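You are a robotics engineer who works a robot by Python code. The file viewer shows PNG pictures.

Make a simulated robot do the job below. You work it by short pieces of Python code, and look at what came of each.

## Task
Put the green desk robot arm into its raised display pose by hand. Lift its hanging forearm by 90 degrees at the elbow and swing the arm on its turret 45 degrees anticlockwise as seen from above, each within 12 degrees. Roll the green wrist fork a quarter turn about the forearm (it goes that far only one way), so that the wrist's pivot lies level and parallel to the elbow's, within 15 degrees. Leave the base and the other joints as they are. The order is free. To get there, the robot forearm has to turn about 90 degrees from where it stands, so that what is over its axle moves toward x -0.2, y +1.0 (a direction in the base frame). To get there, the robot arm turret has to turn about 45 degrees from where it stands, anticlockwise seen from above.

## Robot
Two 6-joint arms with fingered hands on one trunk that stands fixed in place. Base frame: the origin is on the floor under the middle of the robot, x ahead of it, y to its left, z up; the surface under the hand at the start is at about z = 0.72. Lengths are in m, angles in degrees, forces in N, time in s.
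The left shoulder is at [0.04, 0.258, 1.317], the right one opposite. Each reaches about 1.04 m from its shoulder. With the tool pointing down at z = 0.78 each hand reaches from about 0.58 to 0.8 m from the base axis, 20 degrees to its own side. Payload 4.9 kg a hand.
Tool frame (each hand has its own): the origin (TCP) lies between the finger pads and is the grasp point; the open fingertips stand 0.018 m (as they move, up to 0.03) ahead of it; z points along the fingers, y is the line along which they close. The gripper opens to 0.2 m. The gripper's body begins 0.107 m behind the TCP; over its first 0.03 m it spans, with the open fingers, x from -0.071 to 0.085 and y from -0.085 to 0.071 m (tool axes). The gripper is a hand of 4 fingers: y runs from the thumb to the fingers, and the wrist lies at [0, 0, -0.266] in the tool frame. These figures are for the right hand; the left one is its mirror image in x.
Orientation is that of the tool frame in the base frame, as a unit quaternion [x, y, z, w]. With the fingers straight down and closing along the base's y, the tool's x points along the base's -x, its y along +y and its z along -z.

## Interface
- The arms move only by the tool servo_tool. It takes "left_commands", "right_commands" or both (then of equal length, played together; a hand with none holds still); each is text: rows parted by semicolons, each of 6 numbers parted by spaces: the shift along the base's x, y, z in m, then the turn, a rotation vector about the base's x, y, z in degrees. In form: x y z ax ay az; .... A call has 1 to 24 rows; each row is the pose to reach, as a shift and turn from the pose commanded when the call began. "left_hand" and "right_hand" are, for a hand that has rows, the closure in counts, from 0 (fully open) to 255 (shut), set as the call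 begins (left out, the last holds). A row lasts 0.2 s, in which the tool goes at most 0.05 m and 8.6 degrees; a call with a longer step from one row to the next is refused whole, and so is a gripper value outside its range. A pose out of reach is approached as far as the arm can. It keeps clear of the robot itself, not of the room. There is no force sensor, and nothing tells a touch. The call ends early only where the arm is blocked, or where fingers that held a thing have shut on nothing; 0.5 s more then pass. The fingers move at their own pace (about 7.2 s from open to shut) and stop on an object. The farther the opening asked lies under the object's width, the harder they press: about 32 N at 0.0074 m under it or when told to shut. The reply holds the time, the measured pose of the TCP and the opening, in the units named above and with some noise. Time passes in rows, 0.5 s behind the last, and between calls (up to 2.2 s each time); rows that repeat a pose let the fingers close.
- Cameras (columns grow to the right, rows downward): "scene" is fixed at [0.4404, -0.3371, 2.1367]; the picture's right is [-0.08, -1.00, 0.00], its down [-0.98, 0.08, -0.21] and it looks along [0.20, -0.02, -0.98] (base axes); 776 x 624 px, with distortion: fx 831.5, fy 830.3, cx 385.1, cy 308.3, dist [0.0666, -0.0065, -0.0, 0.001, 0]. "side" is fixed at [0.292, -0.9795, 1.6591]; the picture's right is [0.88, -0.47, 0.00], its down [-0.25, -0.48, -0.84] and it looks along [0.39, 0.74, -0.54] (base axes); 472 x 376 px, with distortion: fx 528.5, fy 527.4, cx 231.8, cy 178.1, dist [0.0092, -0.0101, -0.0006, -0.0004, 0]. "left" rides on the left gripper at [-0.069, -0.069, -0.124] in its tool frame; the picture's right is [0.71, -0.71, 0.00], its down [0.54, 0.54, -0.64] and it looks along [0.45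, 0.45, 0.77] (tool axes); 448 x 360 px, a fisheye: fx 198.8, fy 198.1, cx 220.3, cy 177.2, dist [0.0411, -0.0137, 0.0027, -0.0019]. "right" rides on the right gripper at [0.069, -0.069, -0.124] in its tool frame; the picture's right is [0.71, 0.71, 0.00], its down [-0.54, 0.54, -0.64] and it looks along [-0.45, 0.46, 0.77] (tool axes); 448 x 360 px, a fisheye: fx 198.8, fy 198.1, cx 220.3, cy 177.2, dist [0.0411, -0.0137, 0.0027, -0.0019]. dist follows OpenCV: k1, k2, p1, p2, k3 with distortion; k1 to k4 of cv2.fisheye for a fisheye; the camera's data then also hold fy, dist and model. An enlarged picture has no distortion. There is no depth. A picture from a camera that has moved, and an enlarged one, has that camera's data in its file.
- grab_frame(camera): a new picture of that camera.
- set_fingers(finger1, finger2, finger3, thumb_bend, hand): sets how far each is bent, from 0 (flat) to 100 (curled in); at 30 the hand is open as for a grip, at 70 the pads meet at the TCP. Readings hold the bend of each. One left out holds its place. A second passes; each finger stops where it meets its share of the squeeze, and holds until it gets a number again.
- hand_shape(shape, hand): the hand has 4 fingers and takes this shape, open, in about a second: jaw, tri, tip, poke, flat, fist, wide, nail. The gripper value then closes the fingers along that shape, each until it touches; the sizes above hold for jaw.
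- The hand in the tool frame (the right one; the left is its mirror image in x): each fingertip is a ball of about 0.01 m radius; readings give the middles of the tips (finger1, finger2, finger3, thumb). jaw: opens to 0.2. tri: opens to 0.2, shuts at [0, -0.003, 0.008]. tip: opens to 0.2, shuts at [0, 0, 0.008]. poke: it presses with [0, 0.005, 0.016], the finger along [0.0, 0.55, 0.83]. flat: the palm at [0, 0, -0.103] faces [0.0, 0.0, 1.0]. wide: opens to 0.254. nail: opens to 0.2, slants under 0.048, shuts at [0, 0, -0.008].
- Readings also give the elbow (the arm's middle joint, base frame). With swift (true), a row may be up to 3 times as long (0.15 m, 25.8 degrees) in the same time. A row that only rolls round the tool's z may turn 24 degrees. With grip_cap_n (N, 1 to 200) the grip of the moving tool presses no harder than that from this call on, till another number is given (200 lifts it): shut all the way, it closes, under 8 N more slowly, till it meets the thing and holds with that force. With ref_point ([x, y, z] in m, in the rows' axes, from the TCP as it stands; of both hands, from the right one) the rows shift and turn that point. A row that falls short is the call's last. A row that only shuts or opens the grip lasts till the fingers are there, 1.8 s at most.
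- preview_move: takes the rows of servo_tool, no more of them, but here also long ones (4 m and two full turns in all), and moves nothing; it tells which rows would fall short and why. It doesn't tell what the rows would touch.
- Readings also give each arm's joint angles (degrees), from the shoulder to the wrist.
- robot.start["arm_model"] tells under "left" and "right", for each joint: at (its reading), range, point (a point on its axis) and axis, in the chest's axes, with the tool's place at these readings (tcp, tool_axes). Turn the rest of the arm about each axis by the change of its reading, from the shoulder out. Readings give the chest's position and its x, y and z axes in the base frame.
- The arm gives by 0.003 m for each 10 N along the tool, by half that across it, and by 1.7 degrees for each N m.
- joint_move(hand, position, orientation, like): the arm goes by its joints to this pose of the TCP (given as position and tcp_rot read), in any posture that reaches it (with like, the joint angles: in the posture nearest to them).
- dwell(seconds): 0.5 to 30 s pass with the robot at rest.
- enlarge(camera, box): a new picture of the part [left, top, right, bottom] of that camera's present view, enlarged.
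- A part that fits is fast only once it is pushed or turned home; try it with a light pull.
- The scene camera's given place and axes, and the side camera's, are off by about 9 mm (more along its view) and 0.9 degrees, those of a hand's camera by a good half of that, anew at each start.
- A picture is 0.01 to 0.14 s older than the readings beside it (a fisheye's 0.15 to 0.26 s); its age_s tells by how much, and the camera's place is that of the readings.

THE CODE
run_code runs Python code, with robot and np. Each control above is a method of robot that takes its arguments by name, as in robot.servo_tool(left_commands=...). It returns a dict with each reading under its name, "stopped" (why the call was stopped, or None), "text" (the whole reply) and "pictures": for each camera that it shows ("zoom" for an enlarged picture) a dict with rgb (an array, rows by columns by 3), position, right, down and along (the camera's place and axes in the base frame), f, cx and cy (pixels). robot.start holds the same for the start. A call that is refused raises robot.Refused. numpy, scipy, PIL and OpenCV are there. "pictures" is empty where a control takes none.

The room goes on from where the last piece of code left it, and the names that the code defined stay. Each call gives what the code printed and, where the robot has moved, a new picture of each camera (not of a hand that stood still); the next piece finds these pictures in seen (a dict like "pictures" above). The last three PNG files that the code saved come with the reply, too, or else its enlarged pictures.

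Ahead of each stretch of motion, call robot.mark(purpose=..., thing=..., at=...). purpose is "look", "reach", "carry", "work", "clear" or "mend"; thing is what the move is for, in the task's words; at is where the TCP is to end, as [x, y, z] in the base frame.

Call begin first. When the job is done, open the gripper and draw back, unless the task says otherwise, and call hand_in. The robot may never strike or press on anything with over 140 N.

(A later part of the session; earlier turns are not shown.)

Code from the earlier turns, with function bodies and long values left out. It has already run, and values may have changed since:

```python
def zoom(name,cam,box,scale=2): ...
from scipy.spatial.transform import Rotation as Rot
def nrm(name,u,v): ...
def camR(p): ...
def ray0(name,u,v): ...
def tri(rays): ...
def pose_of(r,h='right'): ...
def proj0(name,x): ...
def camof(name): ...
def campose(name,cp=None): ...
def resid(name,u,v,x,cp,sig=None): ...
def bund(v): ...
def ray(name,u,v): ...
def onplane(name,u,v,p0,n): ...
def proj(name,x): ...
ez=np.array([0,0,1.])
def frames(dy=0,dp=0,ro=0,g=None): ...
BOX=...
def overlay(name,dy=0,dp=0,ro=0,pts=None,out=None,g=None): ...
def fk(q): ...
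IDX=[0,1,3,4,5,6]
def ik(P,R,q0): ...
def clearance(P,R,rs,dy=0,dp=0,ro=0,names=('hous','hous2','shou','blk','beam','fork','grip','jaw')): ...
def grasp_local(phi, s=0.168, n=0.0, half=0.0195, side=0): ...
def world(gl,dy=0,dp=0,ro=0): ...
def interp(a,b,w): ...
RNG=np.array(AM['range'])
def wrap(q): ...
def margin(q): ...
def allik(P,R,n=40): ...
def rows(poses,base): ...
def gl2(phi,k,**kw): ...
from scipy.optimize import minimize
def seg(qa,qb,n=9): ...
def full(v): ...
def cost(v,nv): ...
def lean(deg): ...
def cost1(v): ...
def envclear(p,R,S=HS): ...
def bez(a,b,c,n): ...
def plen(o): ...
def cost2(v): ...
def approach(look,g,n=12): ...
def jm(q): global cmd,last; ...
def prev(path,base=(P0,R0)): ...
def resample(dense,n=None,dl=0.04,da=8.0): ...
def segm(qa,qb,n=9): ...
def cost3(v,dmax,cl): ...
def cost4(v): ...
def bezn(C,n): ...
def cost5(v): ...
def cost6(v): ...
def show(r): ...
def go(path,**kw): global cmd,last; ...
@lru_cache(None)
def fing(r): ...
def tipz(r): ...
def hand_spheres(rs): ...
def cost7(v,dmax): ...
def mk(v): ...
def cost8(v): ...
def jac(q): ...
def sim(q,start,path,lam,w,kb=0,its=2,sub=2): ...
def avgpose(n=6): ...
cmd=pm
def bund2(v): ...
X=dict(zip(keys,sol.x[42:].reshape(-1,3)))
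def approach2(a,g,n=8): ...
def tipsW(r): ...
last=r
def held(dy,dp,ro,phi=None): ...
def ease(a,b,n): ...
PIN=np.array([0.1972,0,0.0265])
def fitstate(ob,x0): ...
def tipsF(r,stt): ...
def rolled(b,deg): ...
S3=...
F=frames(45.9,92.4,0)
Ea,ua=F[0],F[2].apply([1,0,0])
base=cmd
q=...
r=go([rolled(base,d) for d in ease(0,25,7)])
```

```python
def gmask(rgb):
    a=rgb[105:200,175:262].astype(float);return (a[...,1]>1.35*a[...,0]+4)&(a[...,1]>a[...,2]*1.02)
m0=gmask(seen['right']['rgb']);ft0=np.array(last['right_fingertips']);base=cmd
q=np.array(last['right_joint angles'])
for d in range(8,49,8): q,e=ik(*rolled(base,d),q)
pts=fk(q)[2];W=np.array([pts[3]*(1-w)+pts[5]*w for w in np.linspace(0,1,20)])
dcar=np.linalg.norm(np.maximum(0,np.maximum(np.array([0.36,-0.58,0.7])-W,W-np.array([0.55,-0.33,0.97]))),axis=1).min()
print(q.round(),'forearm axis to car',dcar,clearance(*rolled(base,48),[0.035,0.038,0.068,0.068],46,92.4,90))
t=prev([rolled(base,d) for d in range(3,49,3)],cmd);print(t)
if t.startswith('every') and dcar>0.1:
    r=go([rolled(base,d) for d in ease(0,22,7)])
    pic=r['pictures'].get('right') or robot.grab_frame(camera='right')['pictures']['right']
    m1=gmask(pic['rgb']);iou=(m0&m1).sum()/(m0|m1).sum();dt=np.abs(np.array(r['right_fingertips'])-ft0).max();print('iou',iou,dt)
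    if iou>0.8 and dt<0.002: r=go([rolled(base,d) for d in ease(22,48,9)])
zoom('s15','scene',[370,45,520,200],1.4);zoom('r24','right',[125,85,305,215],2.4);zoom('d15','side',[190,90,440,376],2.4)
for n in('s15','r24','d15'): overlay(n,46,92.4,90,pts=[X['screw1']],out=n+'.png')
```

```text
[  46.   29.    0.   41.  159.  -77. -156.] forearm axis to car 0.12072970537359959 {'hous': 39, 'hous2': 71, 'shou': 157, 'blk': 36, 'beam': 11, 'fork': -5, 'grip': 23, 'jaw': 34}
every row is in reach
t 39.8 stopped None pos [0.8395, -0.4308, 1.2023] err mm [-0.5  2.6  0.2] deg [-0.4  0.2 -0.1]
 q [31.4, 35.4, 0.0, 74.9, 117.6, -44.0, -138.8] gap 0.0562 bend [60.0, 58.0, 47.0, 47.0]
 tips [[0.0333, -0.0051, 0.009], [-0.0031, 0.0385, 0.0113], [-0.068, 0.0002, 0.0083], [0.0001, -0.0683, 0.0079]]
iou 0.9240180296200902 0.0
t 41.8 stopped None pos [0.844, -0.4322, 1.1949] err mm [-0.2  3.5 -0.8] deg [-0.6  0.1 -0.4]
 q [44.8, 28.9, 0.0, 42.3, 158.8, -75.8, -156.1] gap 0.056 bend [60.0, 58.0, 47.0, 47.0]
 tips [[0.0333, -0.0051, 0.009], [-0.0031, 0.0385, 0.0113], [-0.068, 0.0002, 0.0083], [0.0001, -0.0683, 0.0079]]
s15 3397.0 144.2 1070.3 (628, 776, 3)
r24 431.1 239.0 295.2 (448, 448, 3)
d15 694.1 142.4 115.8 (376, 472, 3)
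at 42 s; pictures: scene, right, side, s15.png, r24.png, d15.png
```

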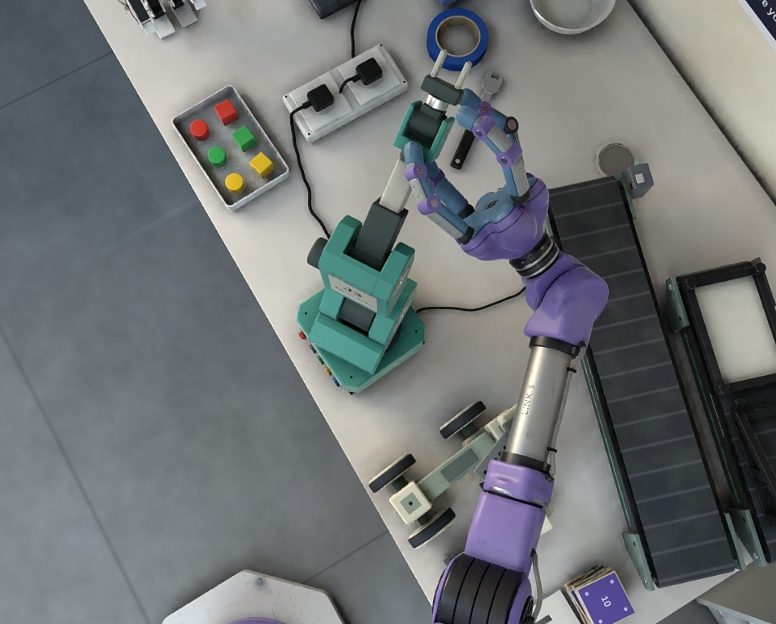

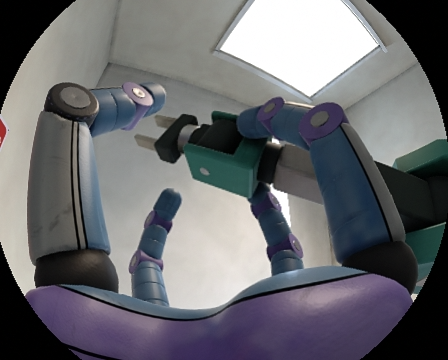

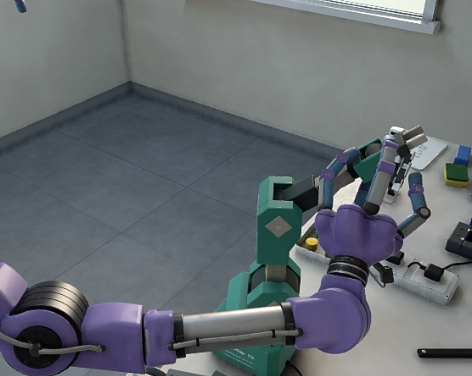

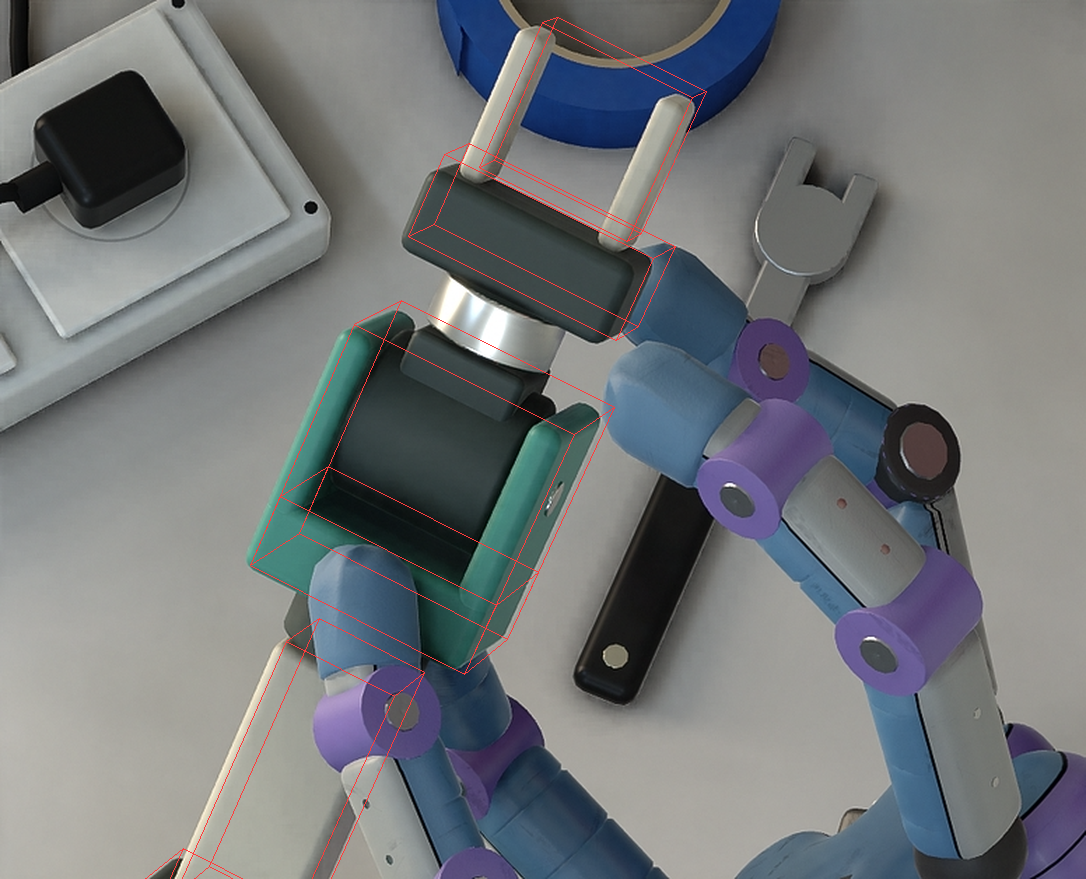

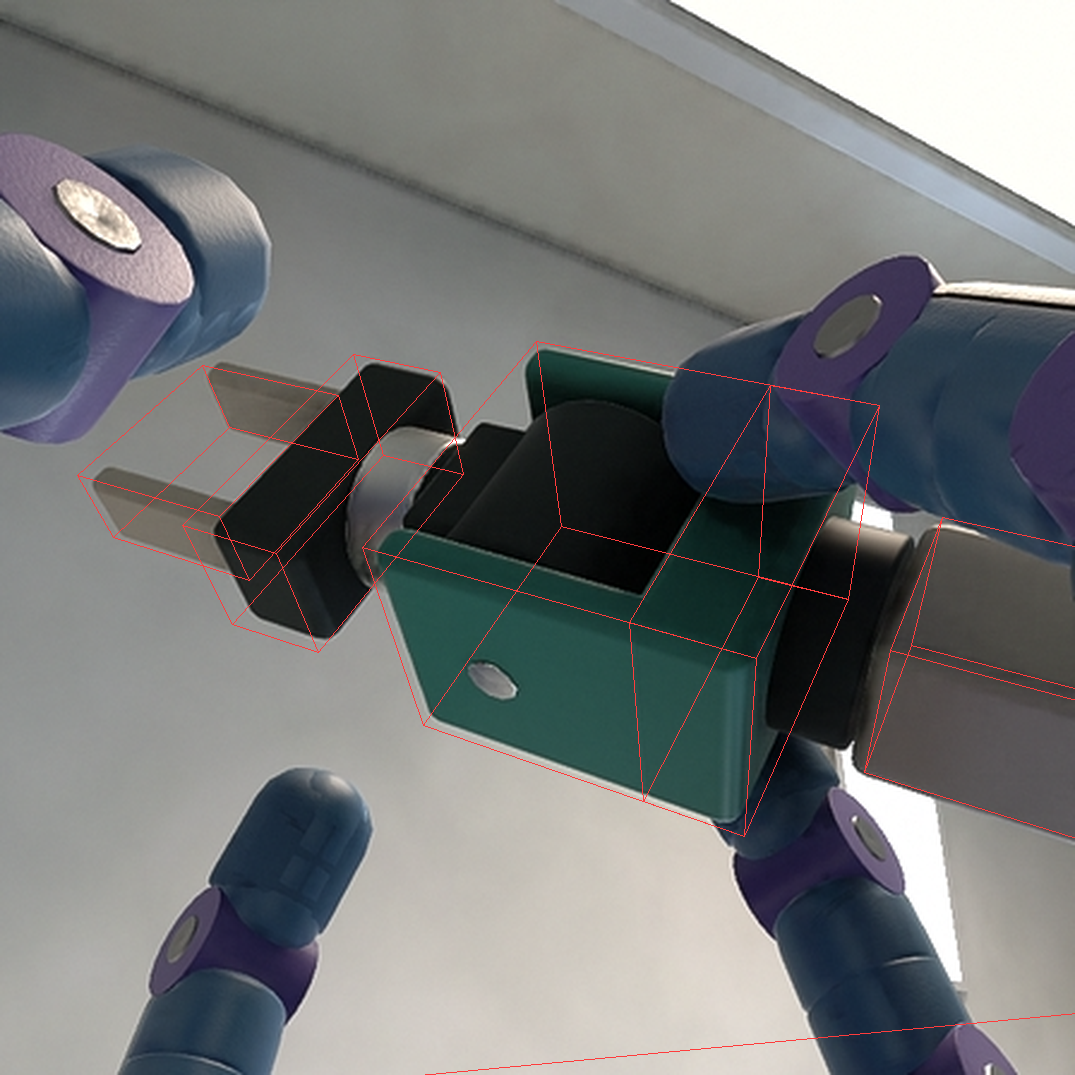

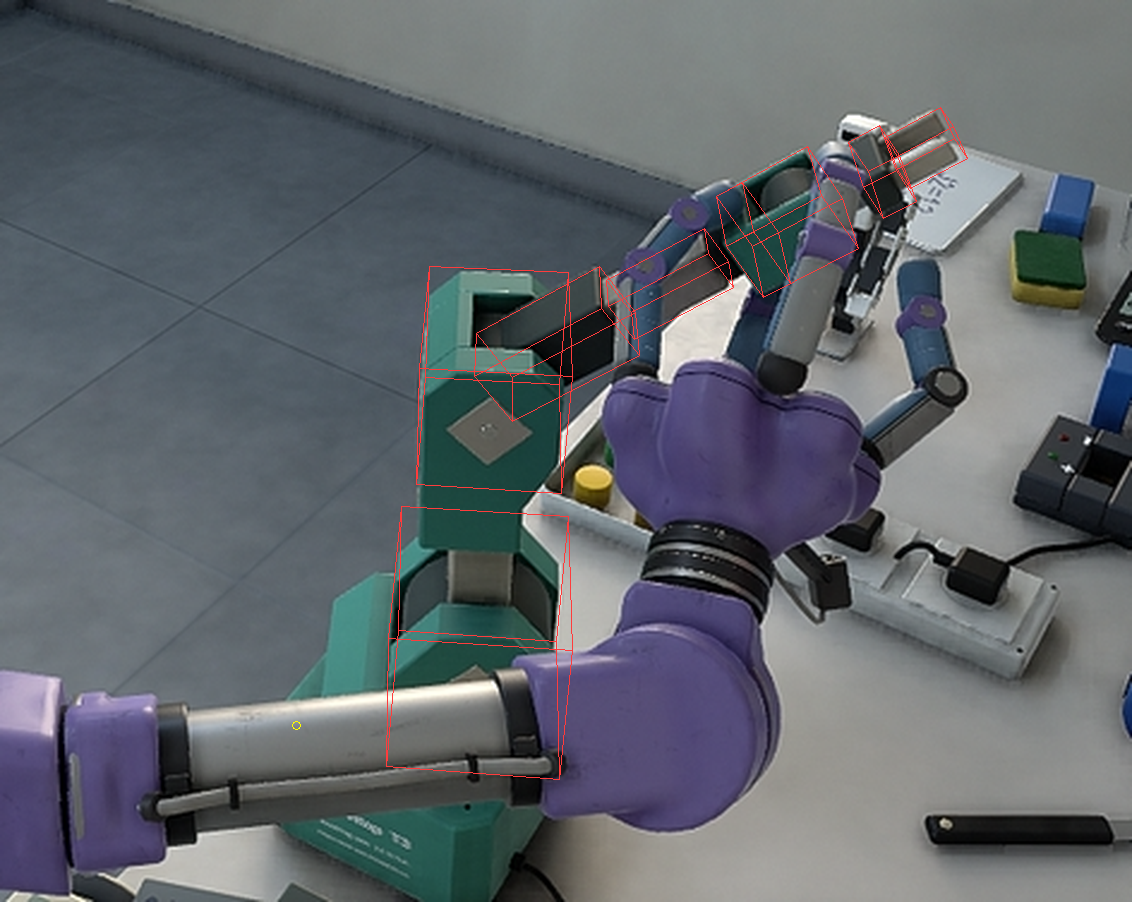

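```python
SF=(46.3,92.4,89)
end=(cmd[0]+np.array([-0.15,-0.14,0.05]),Rot.from_rotvec(ua*np.radians(-28))*cmd[1])
back=[interp(cmd,end,w) for w in ease(0,1,10)]
q=np.array(last['right_joint angles']);okk=True
for P,R in [cmd]+back:
    q,e=ik(P,R,q);c=clearance(P,R,[0.11]*4,*SF);c2=clearance(P,R,[0.075,0.075,0.1,0.1],*SF);pts=fk(q)[2]
    W=np.array([pts[3]*(1-w)+pts[5]*w for w in np.linspace(0,1,20)])
    dcar=np.linalg.norm(np.maximum(0,np.maximum(np.array([0.36,-0.58,0.7])-W,W-np.array([0.55,-0.33,0.97]))),axis=1).min()
    print(P.round(3),q.round(),round(e,1),min(c.values()),min(c2.values()),round(dcar,3),round(envclear(P,R),3))
    okk&=min(c.values())>12 and min(c2.values())>12 and dcar>0.105 and margin(q)>2
t=prev(back,cmd);print(t,okk)
if okk and t.startswith('every'):
    robot.mark(purpose='clear',thing='green wrist fork',at=[float(v) for v in end[0]])
    r=robot.set_fingers(finger1=30,finger2=30,finger3=30,thumb_bend=30,hand='right');last=r;show(r)
    if max(r['right_bend'])<=45: r=go(back)
```

```text
[ 0.844 -0.436  1.196] [  46.   29.    0.   41.  159.  -77. -156.] 0.0 38 23 0.121 0.029
[ 0.835 -0.445  1.199] [  42.   31.    0.   46.  158.  -73. -155.] 0.0 42 20 0.124 0.029
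[ 0.821 -0.457  1.203] [  38.   34.    0.   53.  157.  -69. -154.] 0.0 40 18 0.126 0.029
[ 0.805 -0.472  1.209] [  34.   37.    0.   59.  156.  -64. -153.] 0.0 37 15 0.128 0.032
[ 0.788 -0.488  1.215] [  30.   42.    0.   65.  156.  -60. -153.] 0.0 43 30 0.138 0.037
[ 0.769 -0.506  1.221] [  25.   47.    0.   70.  157.  -55. -153.] 0.0 61 55 0.153 0.052
[ 0.751 -0.523  1.227] [  20.   53.    0.   75.  159.  -50. -154.] 0.0 84 82 0.176 0.073
[ 0.733 -0.54   1.233] [  15.   59.    0.   79.  163.  -46. -157.] 0.0 100 109 0.204 0.094
[ 0.717 -0.554  1.238] [   9.   66.    0.   82.  171.  -42. -162.] 0.0 118 133 0.234 0.113
[ 0.704 -0.567  1.243] [   2.   75.    0.   84.  185.  -39. -172.] 0.0 135 152 0.261 0.128
[ 0.694 -0.576  1.246] [ -13.   90.    0.   86.  219.  -41. -194.] 0.0 149 163 0.278 0.133
right hand would fall short: row 8, 9, 10 (row 8: joint 4 at its end (1 is at the shoulder); short by 0.02 m and 2.0 degrees; another posture of the arm reaches the last pose) False
at 42 s; pictures: scene, side
```

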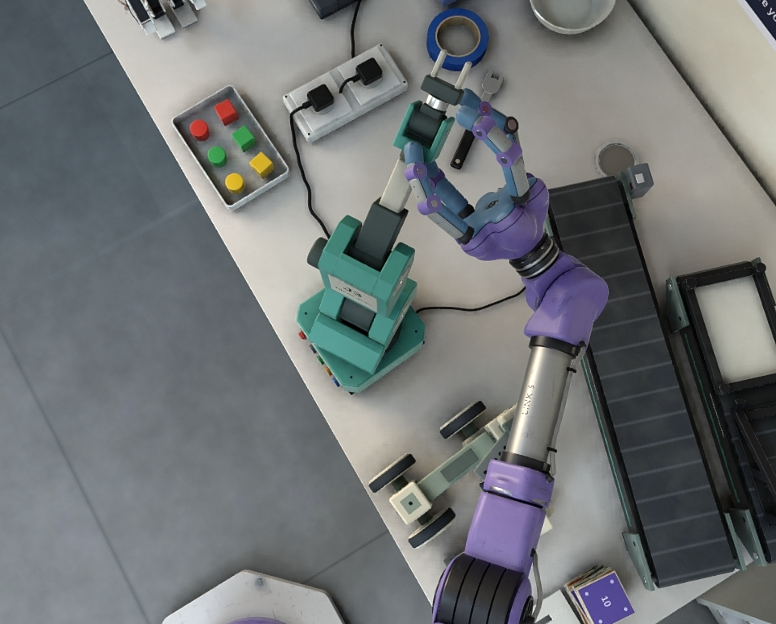

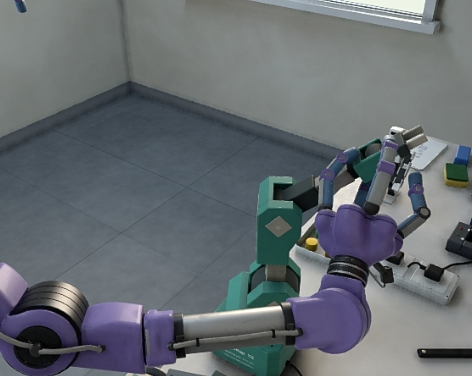

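```python
best=None
for yaw_ in(-10,-18,-26):
  for ro_ in(-28,-38):
    for dz in(0.0,0.025):
        end=(cmd[0]+np.array([-0.14,-0.14,dz]),Rot.from_euler('z',yaw_,degrees=True)*Rot.from_rotvec(ua*np.radians(ro_))*cmd[1])
        back=[interp(cmd,end,w) for w in ease(0,1,10)];q=np.array(last['right_joint angles']);M=[]
        for P,R in back:
            q,e=ik(P,R,q);pts=fk(q)[2];W=np.array([pts[3]*(1-w)+pts[5]*w for w in np.linspace(0,1,20)])
            dcar=np.linalg.norm(np.maximum(0,np.maximum(np.array([0.36,-0.58,0.7])-W,W-np.array([0.55,-0.33,0.97]))),axis=1).min()
            M.append([min(clearance(P,R,[0.11]*4,*SF).values()),min(clearance(P,R,[0.075,0.075,0.1,0.1],*SF).values()),dcar,margin(q),-q[5],-e])
        m=np.min(M,0);print(yaw_,ro_,dz,q.round(),m.round(3),M[-1][0])
        if m[0]>25 and m[1]>10 and m[2]>0.115 and m[3]>5 and m[4]>30 and q[1]<62 and m[5]>-0.5 and (best is None or m[0]>best[0]): best=(m[0],back,end)
if best:
    _,back,end=best;t=prev(back,cmd);print(t)
    if t.startswith('every'):
        robot.mark(purpose='clear',thing='green wrist fork',at=[float(v) for v in end[0]])
        r=robot.set_fingers(finger1=30,finger2=30,finger3=30,thumb_bend=30,hand='right');last=r;show(r)
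        if max(r['right_bend'])<=44: r=go(back)
        zoom('s16','scene',[370,45,520,200],1.4);zoom('s17','scene',[280,200,510,410],1.4);zoom('d16','side',[190,100,440,376],2.4)
```

```text
-10 -28 0.0 [ -13.   83.    0.   92.  228.  -26. -217.] [ 43.     24.      0.119 -63.568  23.96   -0.   ] 106
-10 -28 0.025 [ -16.   90.    0.   92.  241.  -30. -222.] [ 42.     21.      0.121 -77.477  23.351  -4.437] 125
-10 -38 0.0 [ -16.   90.    0.   96.  254.  -18. -246.] [ 43.     24.      0.12  -89.662  14.786 -13.193] 93
-10 -38 0.025 [ -13.   90.    0.   95.  247.  -14. -240.] [ 43.     22.      0.121 -82.713  13.713 -19.141] 112
-18 -28 0.0 [ -20.   90.    0.   97.  273.  -29. -255.] [  43.      24.       0.117 -108.813   15.136   -4.454] 99
-18 -28 0.025 [ -17.   90.    0.   97.  272.  -26. -255.] [  42.      21.       0.119 -107.518   14.041  -11.795] 117
-18 -38 0.0 [ -16.   90.    0.  101.  306.  -20. -296.] [  43.      24.       0.118 -142.257    4.243  -14.723] 89
-18 -38 0.025 [-13.  90.   0. 102. -47. -17.  55.] [ 42.     22.      0.119   6.77    5.692 -20.755] 103
-26 -28 0.0 [ -20.   90.    0.  103.  303.  -32. -284.] [  43.      24.       0.115 -138.935    8.763   -3.773] 95
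-26 -28 0.025 [ -17.   90.    0.  103.  306.  -30. -288.] [  42.      21.       0.117 -141.915    8.743  -11.066] 103
-26 -38 0.0 [-16.  90.   0. 107. -25. -31.  41.] [43.    24.     0.115  6.835  2.274 -7.675] 87
-26 -38 0.025 [-12.  90.   0. 107. -18. -30.  34.] [ 42.     22.      0.117   6.948   3.32  -13.331] 90
at 42 s; pictures: none, as the robot has not moved
```

```python
qn,e=ik(*cmd,np.array(last['right_joint angles']))
FF=frames(*SF);HO=hand_spheres([0.11]*4);HH=hand_spheres([0.08,0.08,0.1,0.1])
def clr(P,R,S=HO):
    W=P+R.apply(S[:,:3]);o=[]
    for k,(fi,lo,hi) in BOX.items():
        L=FF[fi].inv().apply(W-FF[0]);o.append((np.linalg.norm(np.maximum(0,np.maximum(np.array(lo)-L,L-np.array(hi))),axis=1)-S[:,3]).min())
    return min(o)
def car(pts):
    W=np.array([pts[3]*(1-w)+pts[5]*w for w in np.linspace(0,1,20)])
    return np.linalg.norm(np.maximum(0,np.maximum(np.array([0.36,-0.58,0.7])-W,W-np.array([0.55,-0.33,0.97]))),axis=1).min()
def cost9(v):
    o=seg(qn,full(v*30),9)[4]
    return plen(o)+500*max(0,0.125-clr(*o[-1][:2]))**2+2000*sum(max(0,0.02-clr(x[0],x[1],HH))**2+max(0,0.12-car(x[2]))**2 for x in o[1:])
bb=[(a+14,b-14) for a,b in RNG[IDX]];bb[1]=(10,58);bb[2]=(35,120);bb[4]=(-150,-35);bb[5]=(-160,160)
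rr=minimize(cost9,np.array([35,52,60,140,-75,-140.])/30,method='SLSQP',bounds=np.array(bb)/30,options=dict(maxiter=80,ftol=1e-6))
qe=full(rr.x*30);o=[fk(qn*(1-w)+qe*w) for w in ease(0,1,10)];print(qe.round())
M=np.array([[clr(x[0],x[1]),clr(x[0],x[1],HH),car(x[2])] for x in o])
for x,m in zip(o,M): print(x[0].round(3),x[2][5].round(2),m.round(3))
back=[x[:2] for x in o];t=prev(back,cmd);print(t)
if t.startswith('every') and (M.min(0)>[0.025,0.012,0.112]).all():
    robot.mark(purpose='clear',thing='green wrist fork',at=[float(v) for v in back[-1][0]])
    r=robot.set_fingers(finger1=30,finger2=30,finger3=30,thumb_bend=30,hand='right');last=r;show(r)
    if max(r['right_bend'])<=43: r=go(back)
    zoom('s16','scene',[370,45,520,200],1.4);zoom('s17','scene',[280,200,510,410],1.4);zoom('d16','side',[190,100,440,376],2.4)
```

```text
[  40.   48.    0.   52.  150.  -84. -137.]
[ 0.839 -0.445  1.197] [ 0.66 -0.6   1.09] [0.045 0.027 0.125]
[ 0.832 -0.457  1.199] [ 0.65 -0.62  1.1 ] [0.048 0.027 0.131]
[ 0.824 -0.47   1.201] [ 0.64 -0.64  1.11] [0.049 0.027 0.14 ]
[ 0.814 -0.485  1.203] [ 0.63 -0.66  1.12] [0.051 0.029 0.15 ]
[ 0.803 -0.501  1.205] [ 0.62 -0.68  1.13] [0.059 0.041 0.157]
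[ 0.793 -0.515  1.208] [ 0.6  -0.69  1.15] [0.071 0.058 0.165]
[ 0.783 -0.528  1.21 ] [ 0.59 -0.71  1.16] [0.085 0.075 0.173]
[ 0.774 -0.54   1.213] [ 0.58 -0.72  1.18] [0.1   0.092 0.182]
[ 0.766 -0.55   1.214] [ 0.57 -0.73  1.19] [0.113 0.106 0.189]
[ 0.76  -0.556  1.216] [ 0.57 -0.74  1.2 ] [0.123 0.115 0.195]
every row is in reach
t 43.1 stopped None pos [0.8436, -0.4326, 1.1948] err mm [-0.6  3.1 -0.9] deg [-0.2 -0.1 -0.1]
 q [45.1, 28.8, 0.0, 41.7, 159.2, -76.4, -156.2] gap 0.1185 bend [38.0, 36.0, 35.0, 34.0]
 tips [[0.0876, 0.0004, 0.0127], [-0.0001, 0.0949, 0.0135], [-0.0971, 0.0005, 0.01], [0.0002, -0.101, 0.0111]]
t 45.5 stopped None pos [0.7584, -0.5549, 1.2159] err mm [-1.8  1.4  0.1] deg [-0.5 -0.2  0.3]
 q [39.9, 48.2, 0.0, 52.2, 150.2, -84.0, -136.9] gap 0.1399 bend [30.0, 30.0, 30.0, 30.0]
 tips [[0.1092, -0.0002, 0.0081], [0.0003, 0.1086, 0.0077], [-0.1101, -0.0003, 0.0075], [0.0, -0.1098, 0.0076]]
s16 3397.0 144.2 1070.3 (628, 776, 3)
s17 2488.0 358.5 324.0 (628, 776, 3)
d16 719.2 130.4 106.4 (376, 472, 3)
at 46 s; pictures: scene, right, side, s16.png, s17.png, d16.png
```

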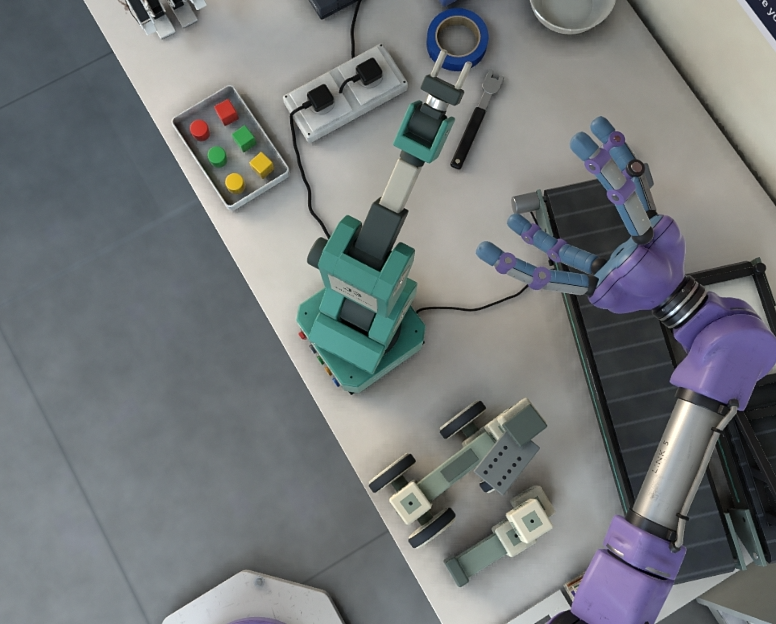

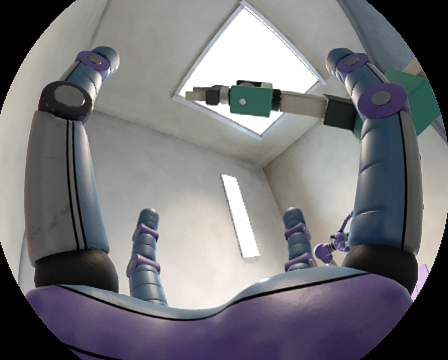

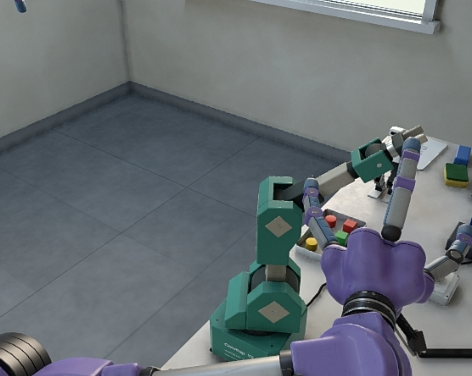

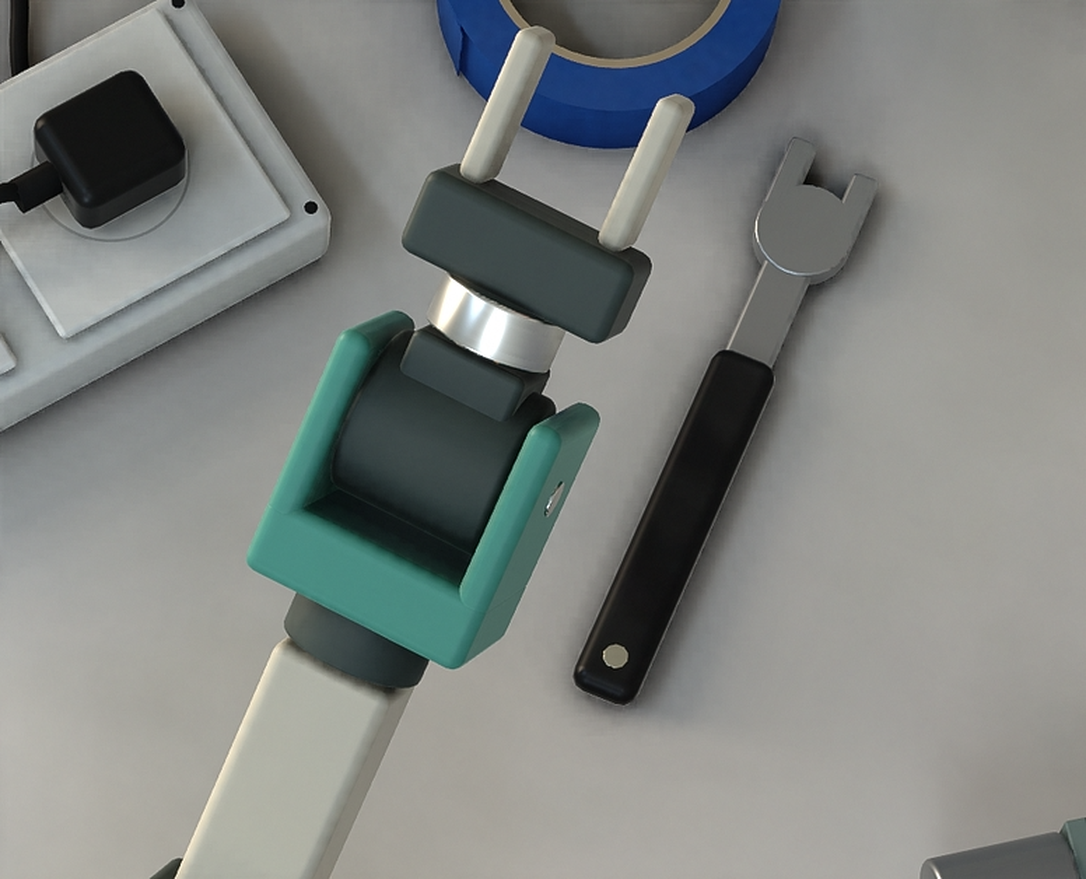

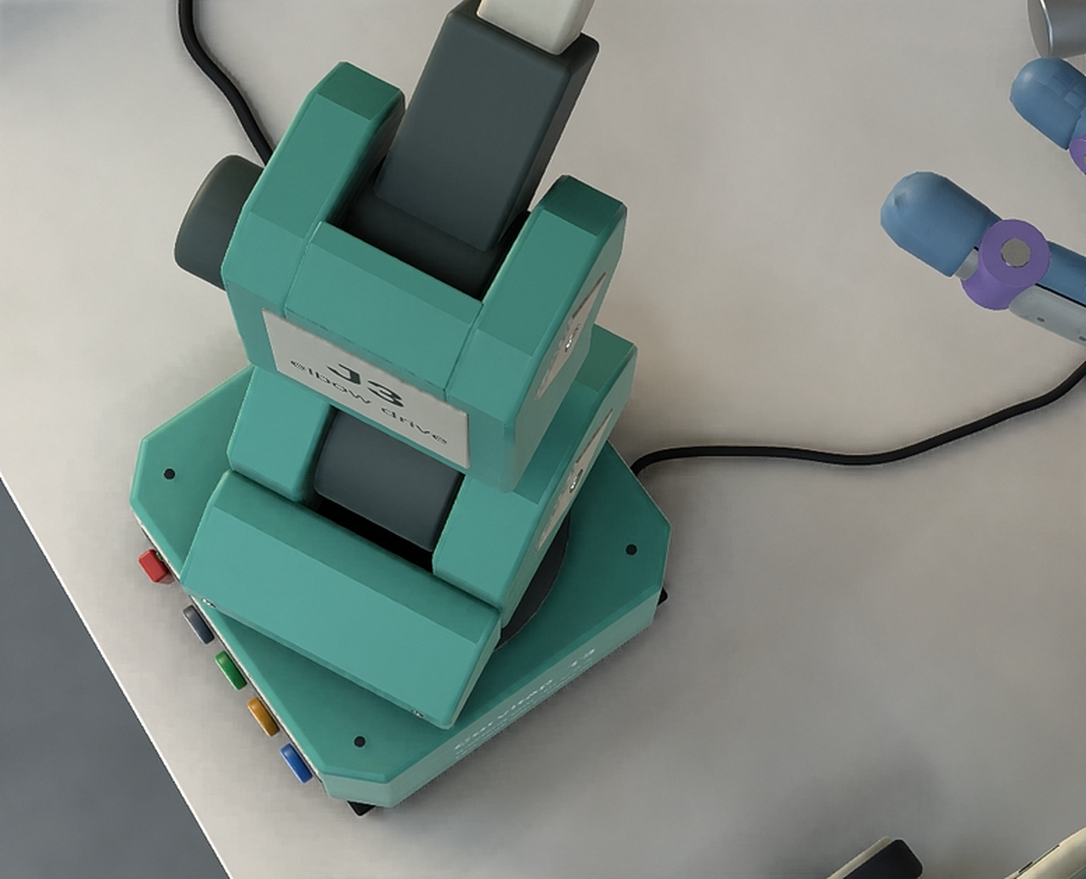

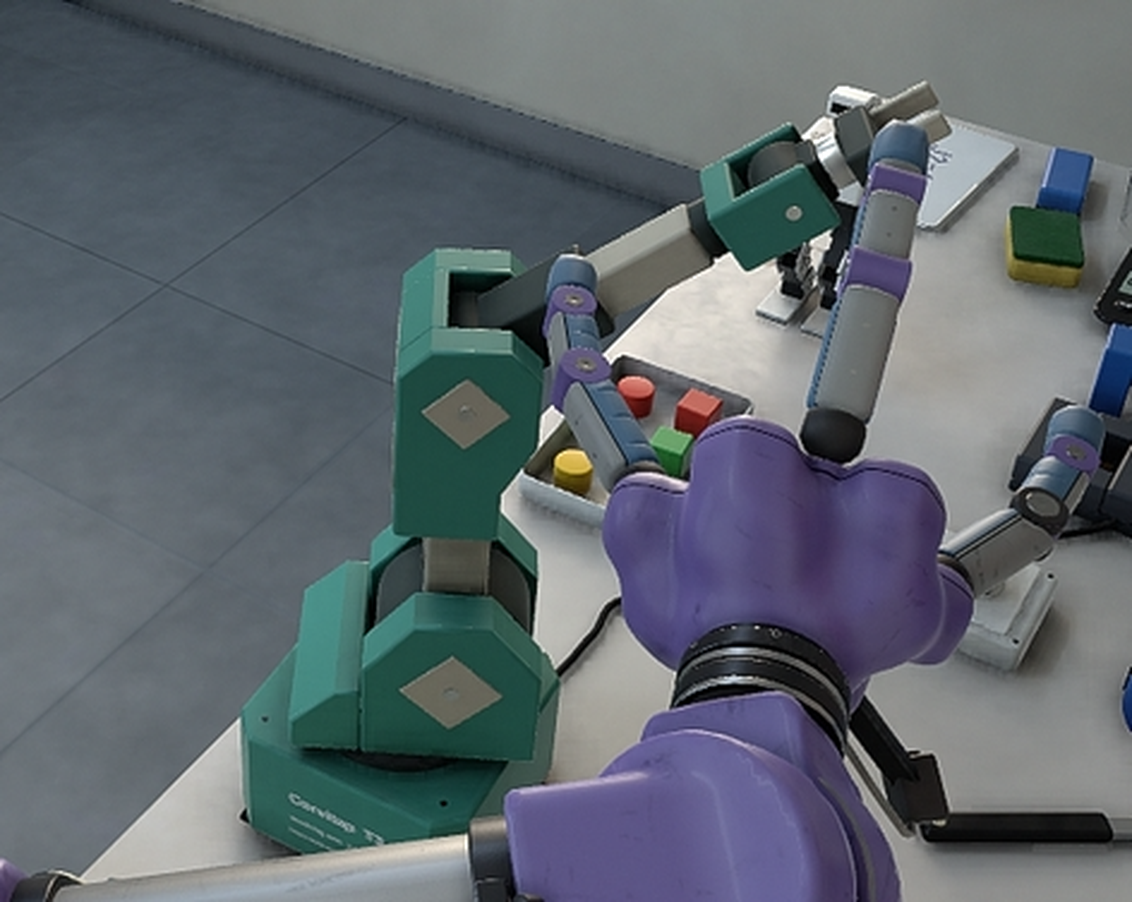

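```python
E0,Rt0,_,_=frames();ep=Rt0.inv().apply(X['epin']-E0);spn=Rt0.inv().apply(X['spin']-E0)
SE=fitstate([(3,PIN,'s16',555,498,5e-4),(3,PIN,'d16',794,212,7e-4),(1,ep,'d16',465,411,7e-4),(1,spn,'d16',451,693,7e-4),(1,ep,'s17',573,336,7e-4),
(3,[0.2135,0.0185,-0.0225],'s16',349,335,1e-3),(3,[0.2135,-0.0185,-0.0225],'s16',400,313,1e-3),(3,[0.2135,0.0185,0.0225],'s16',547,428,1e-3),(3,[0.2135,-0.0185,0.0225],'s16',587,405,1e-3),
(3,[0.2805,0,0.0155],'s16',678,100,1e-3),(3,[0.2805,0,-0.0155],'s16',538,32,1e-3),(3,[0.2805,0,-0.0155],'d16',931,92,1.5e-3)],[46,92,89])
print('base screws, mm moved',(onplane('s17',360,742,X['screw1'],ez)-X['screw1'])*1000,(onplane('s17',169,474,X['screw2'],ez)-X['screw2'])*1000)
F=frames(*SE);tp=F[3].inv().apply(tri([ray('s16',538,32),ray('d16',931,92)])[0]-F[0]);print('wrist bend',np.degrees(np.arctan2(tp[1],tp[0]-0.1972)))
zoom('r25','right',[175,55,365,145],2.2)
```

```text
state [46.5 92.8 88.7] res [-0.2 -0.2  0.8 -0.7  2.1  4.   0.3  1.7  0.3  0.3  1.1 -0.2  0.4 -0.4  0.3  0.6  0.7 -0.1 -0.6 -0.4  0.2 -0.1  0.7 -1.4]
base screws, mm moved [-0.0897 -0.105   0.    ] [-0.1083  0.2933  0.    ]
wrist bend -1.372374375358686
r25 348.5 91.2 403.9 (448, 448, 3)
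at 46 s; pictures: r25.png
```

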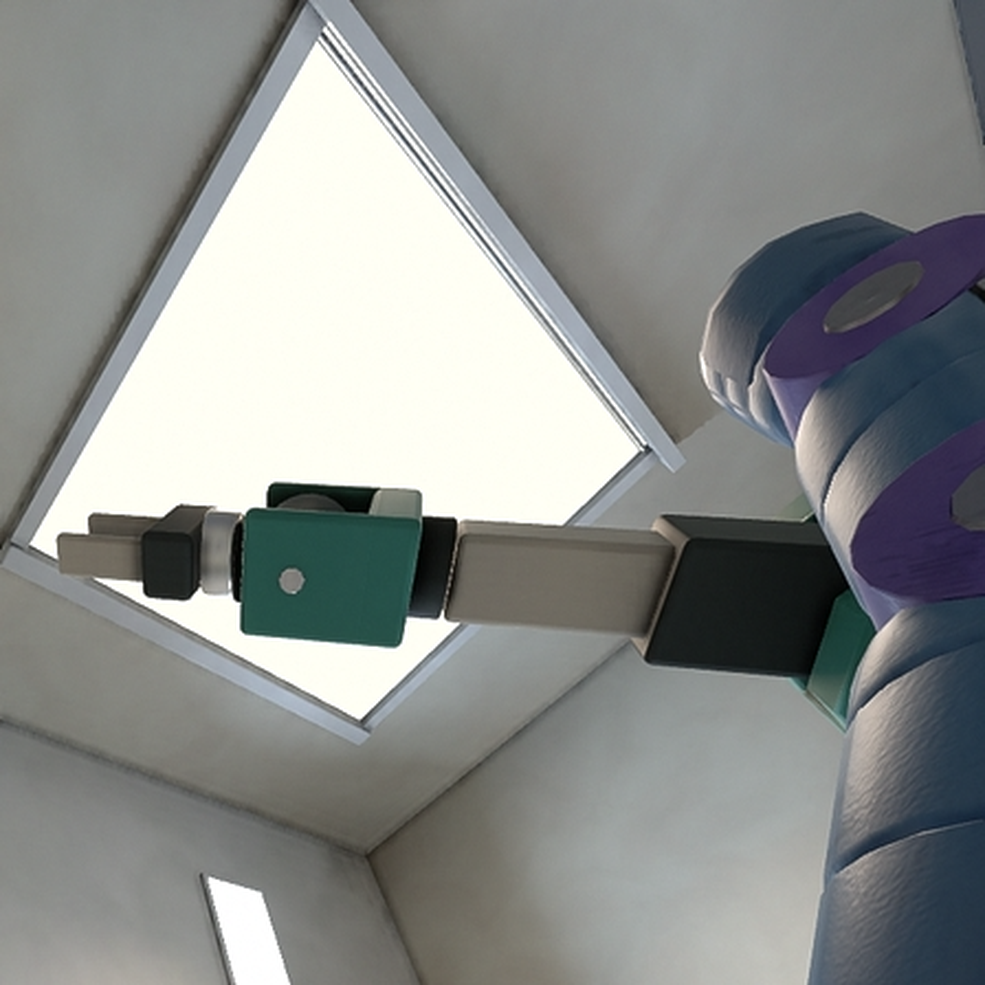

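Request:
hand_in()

```text
Handed in.
```

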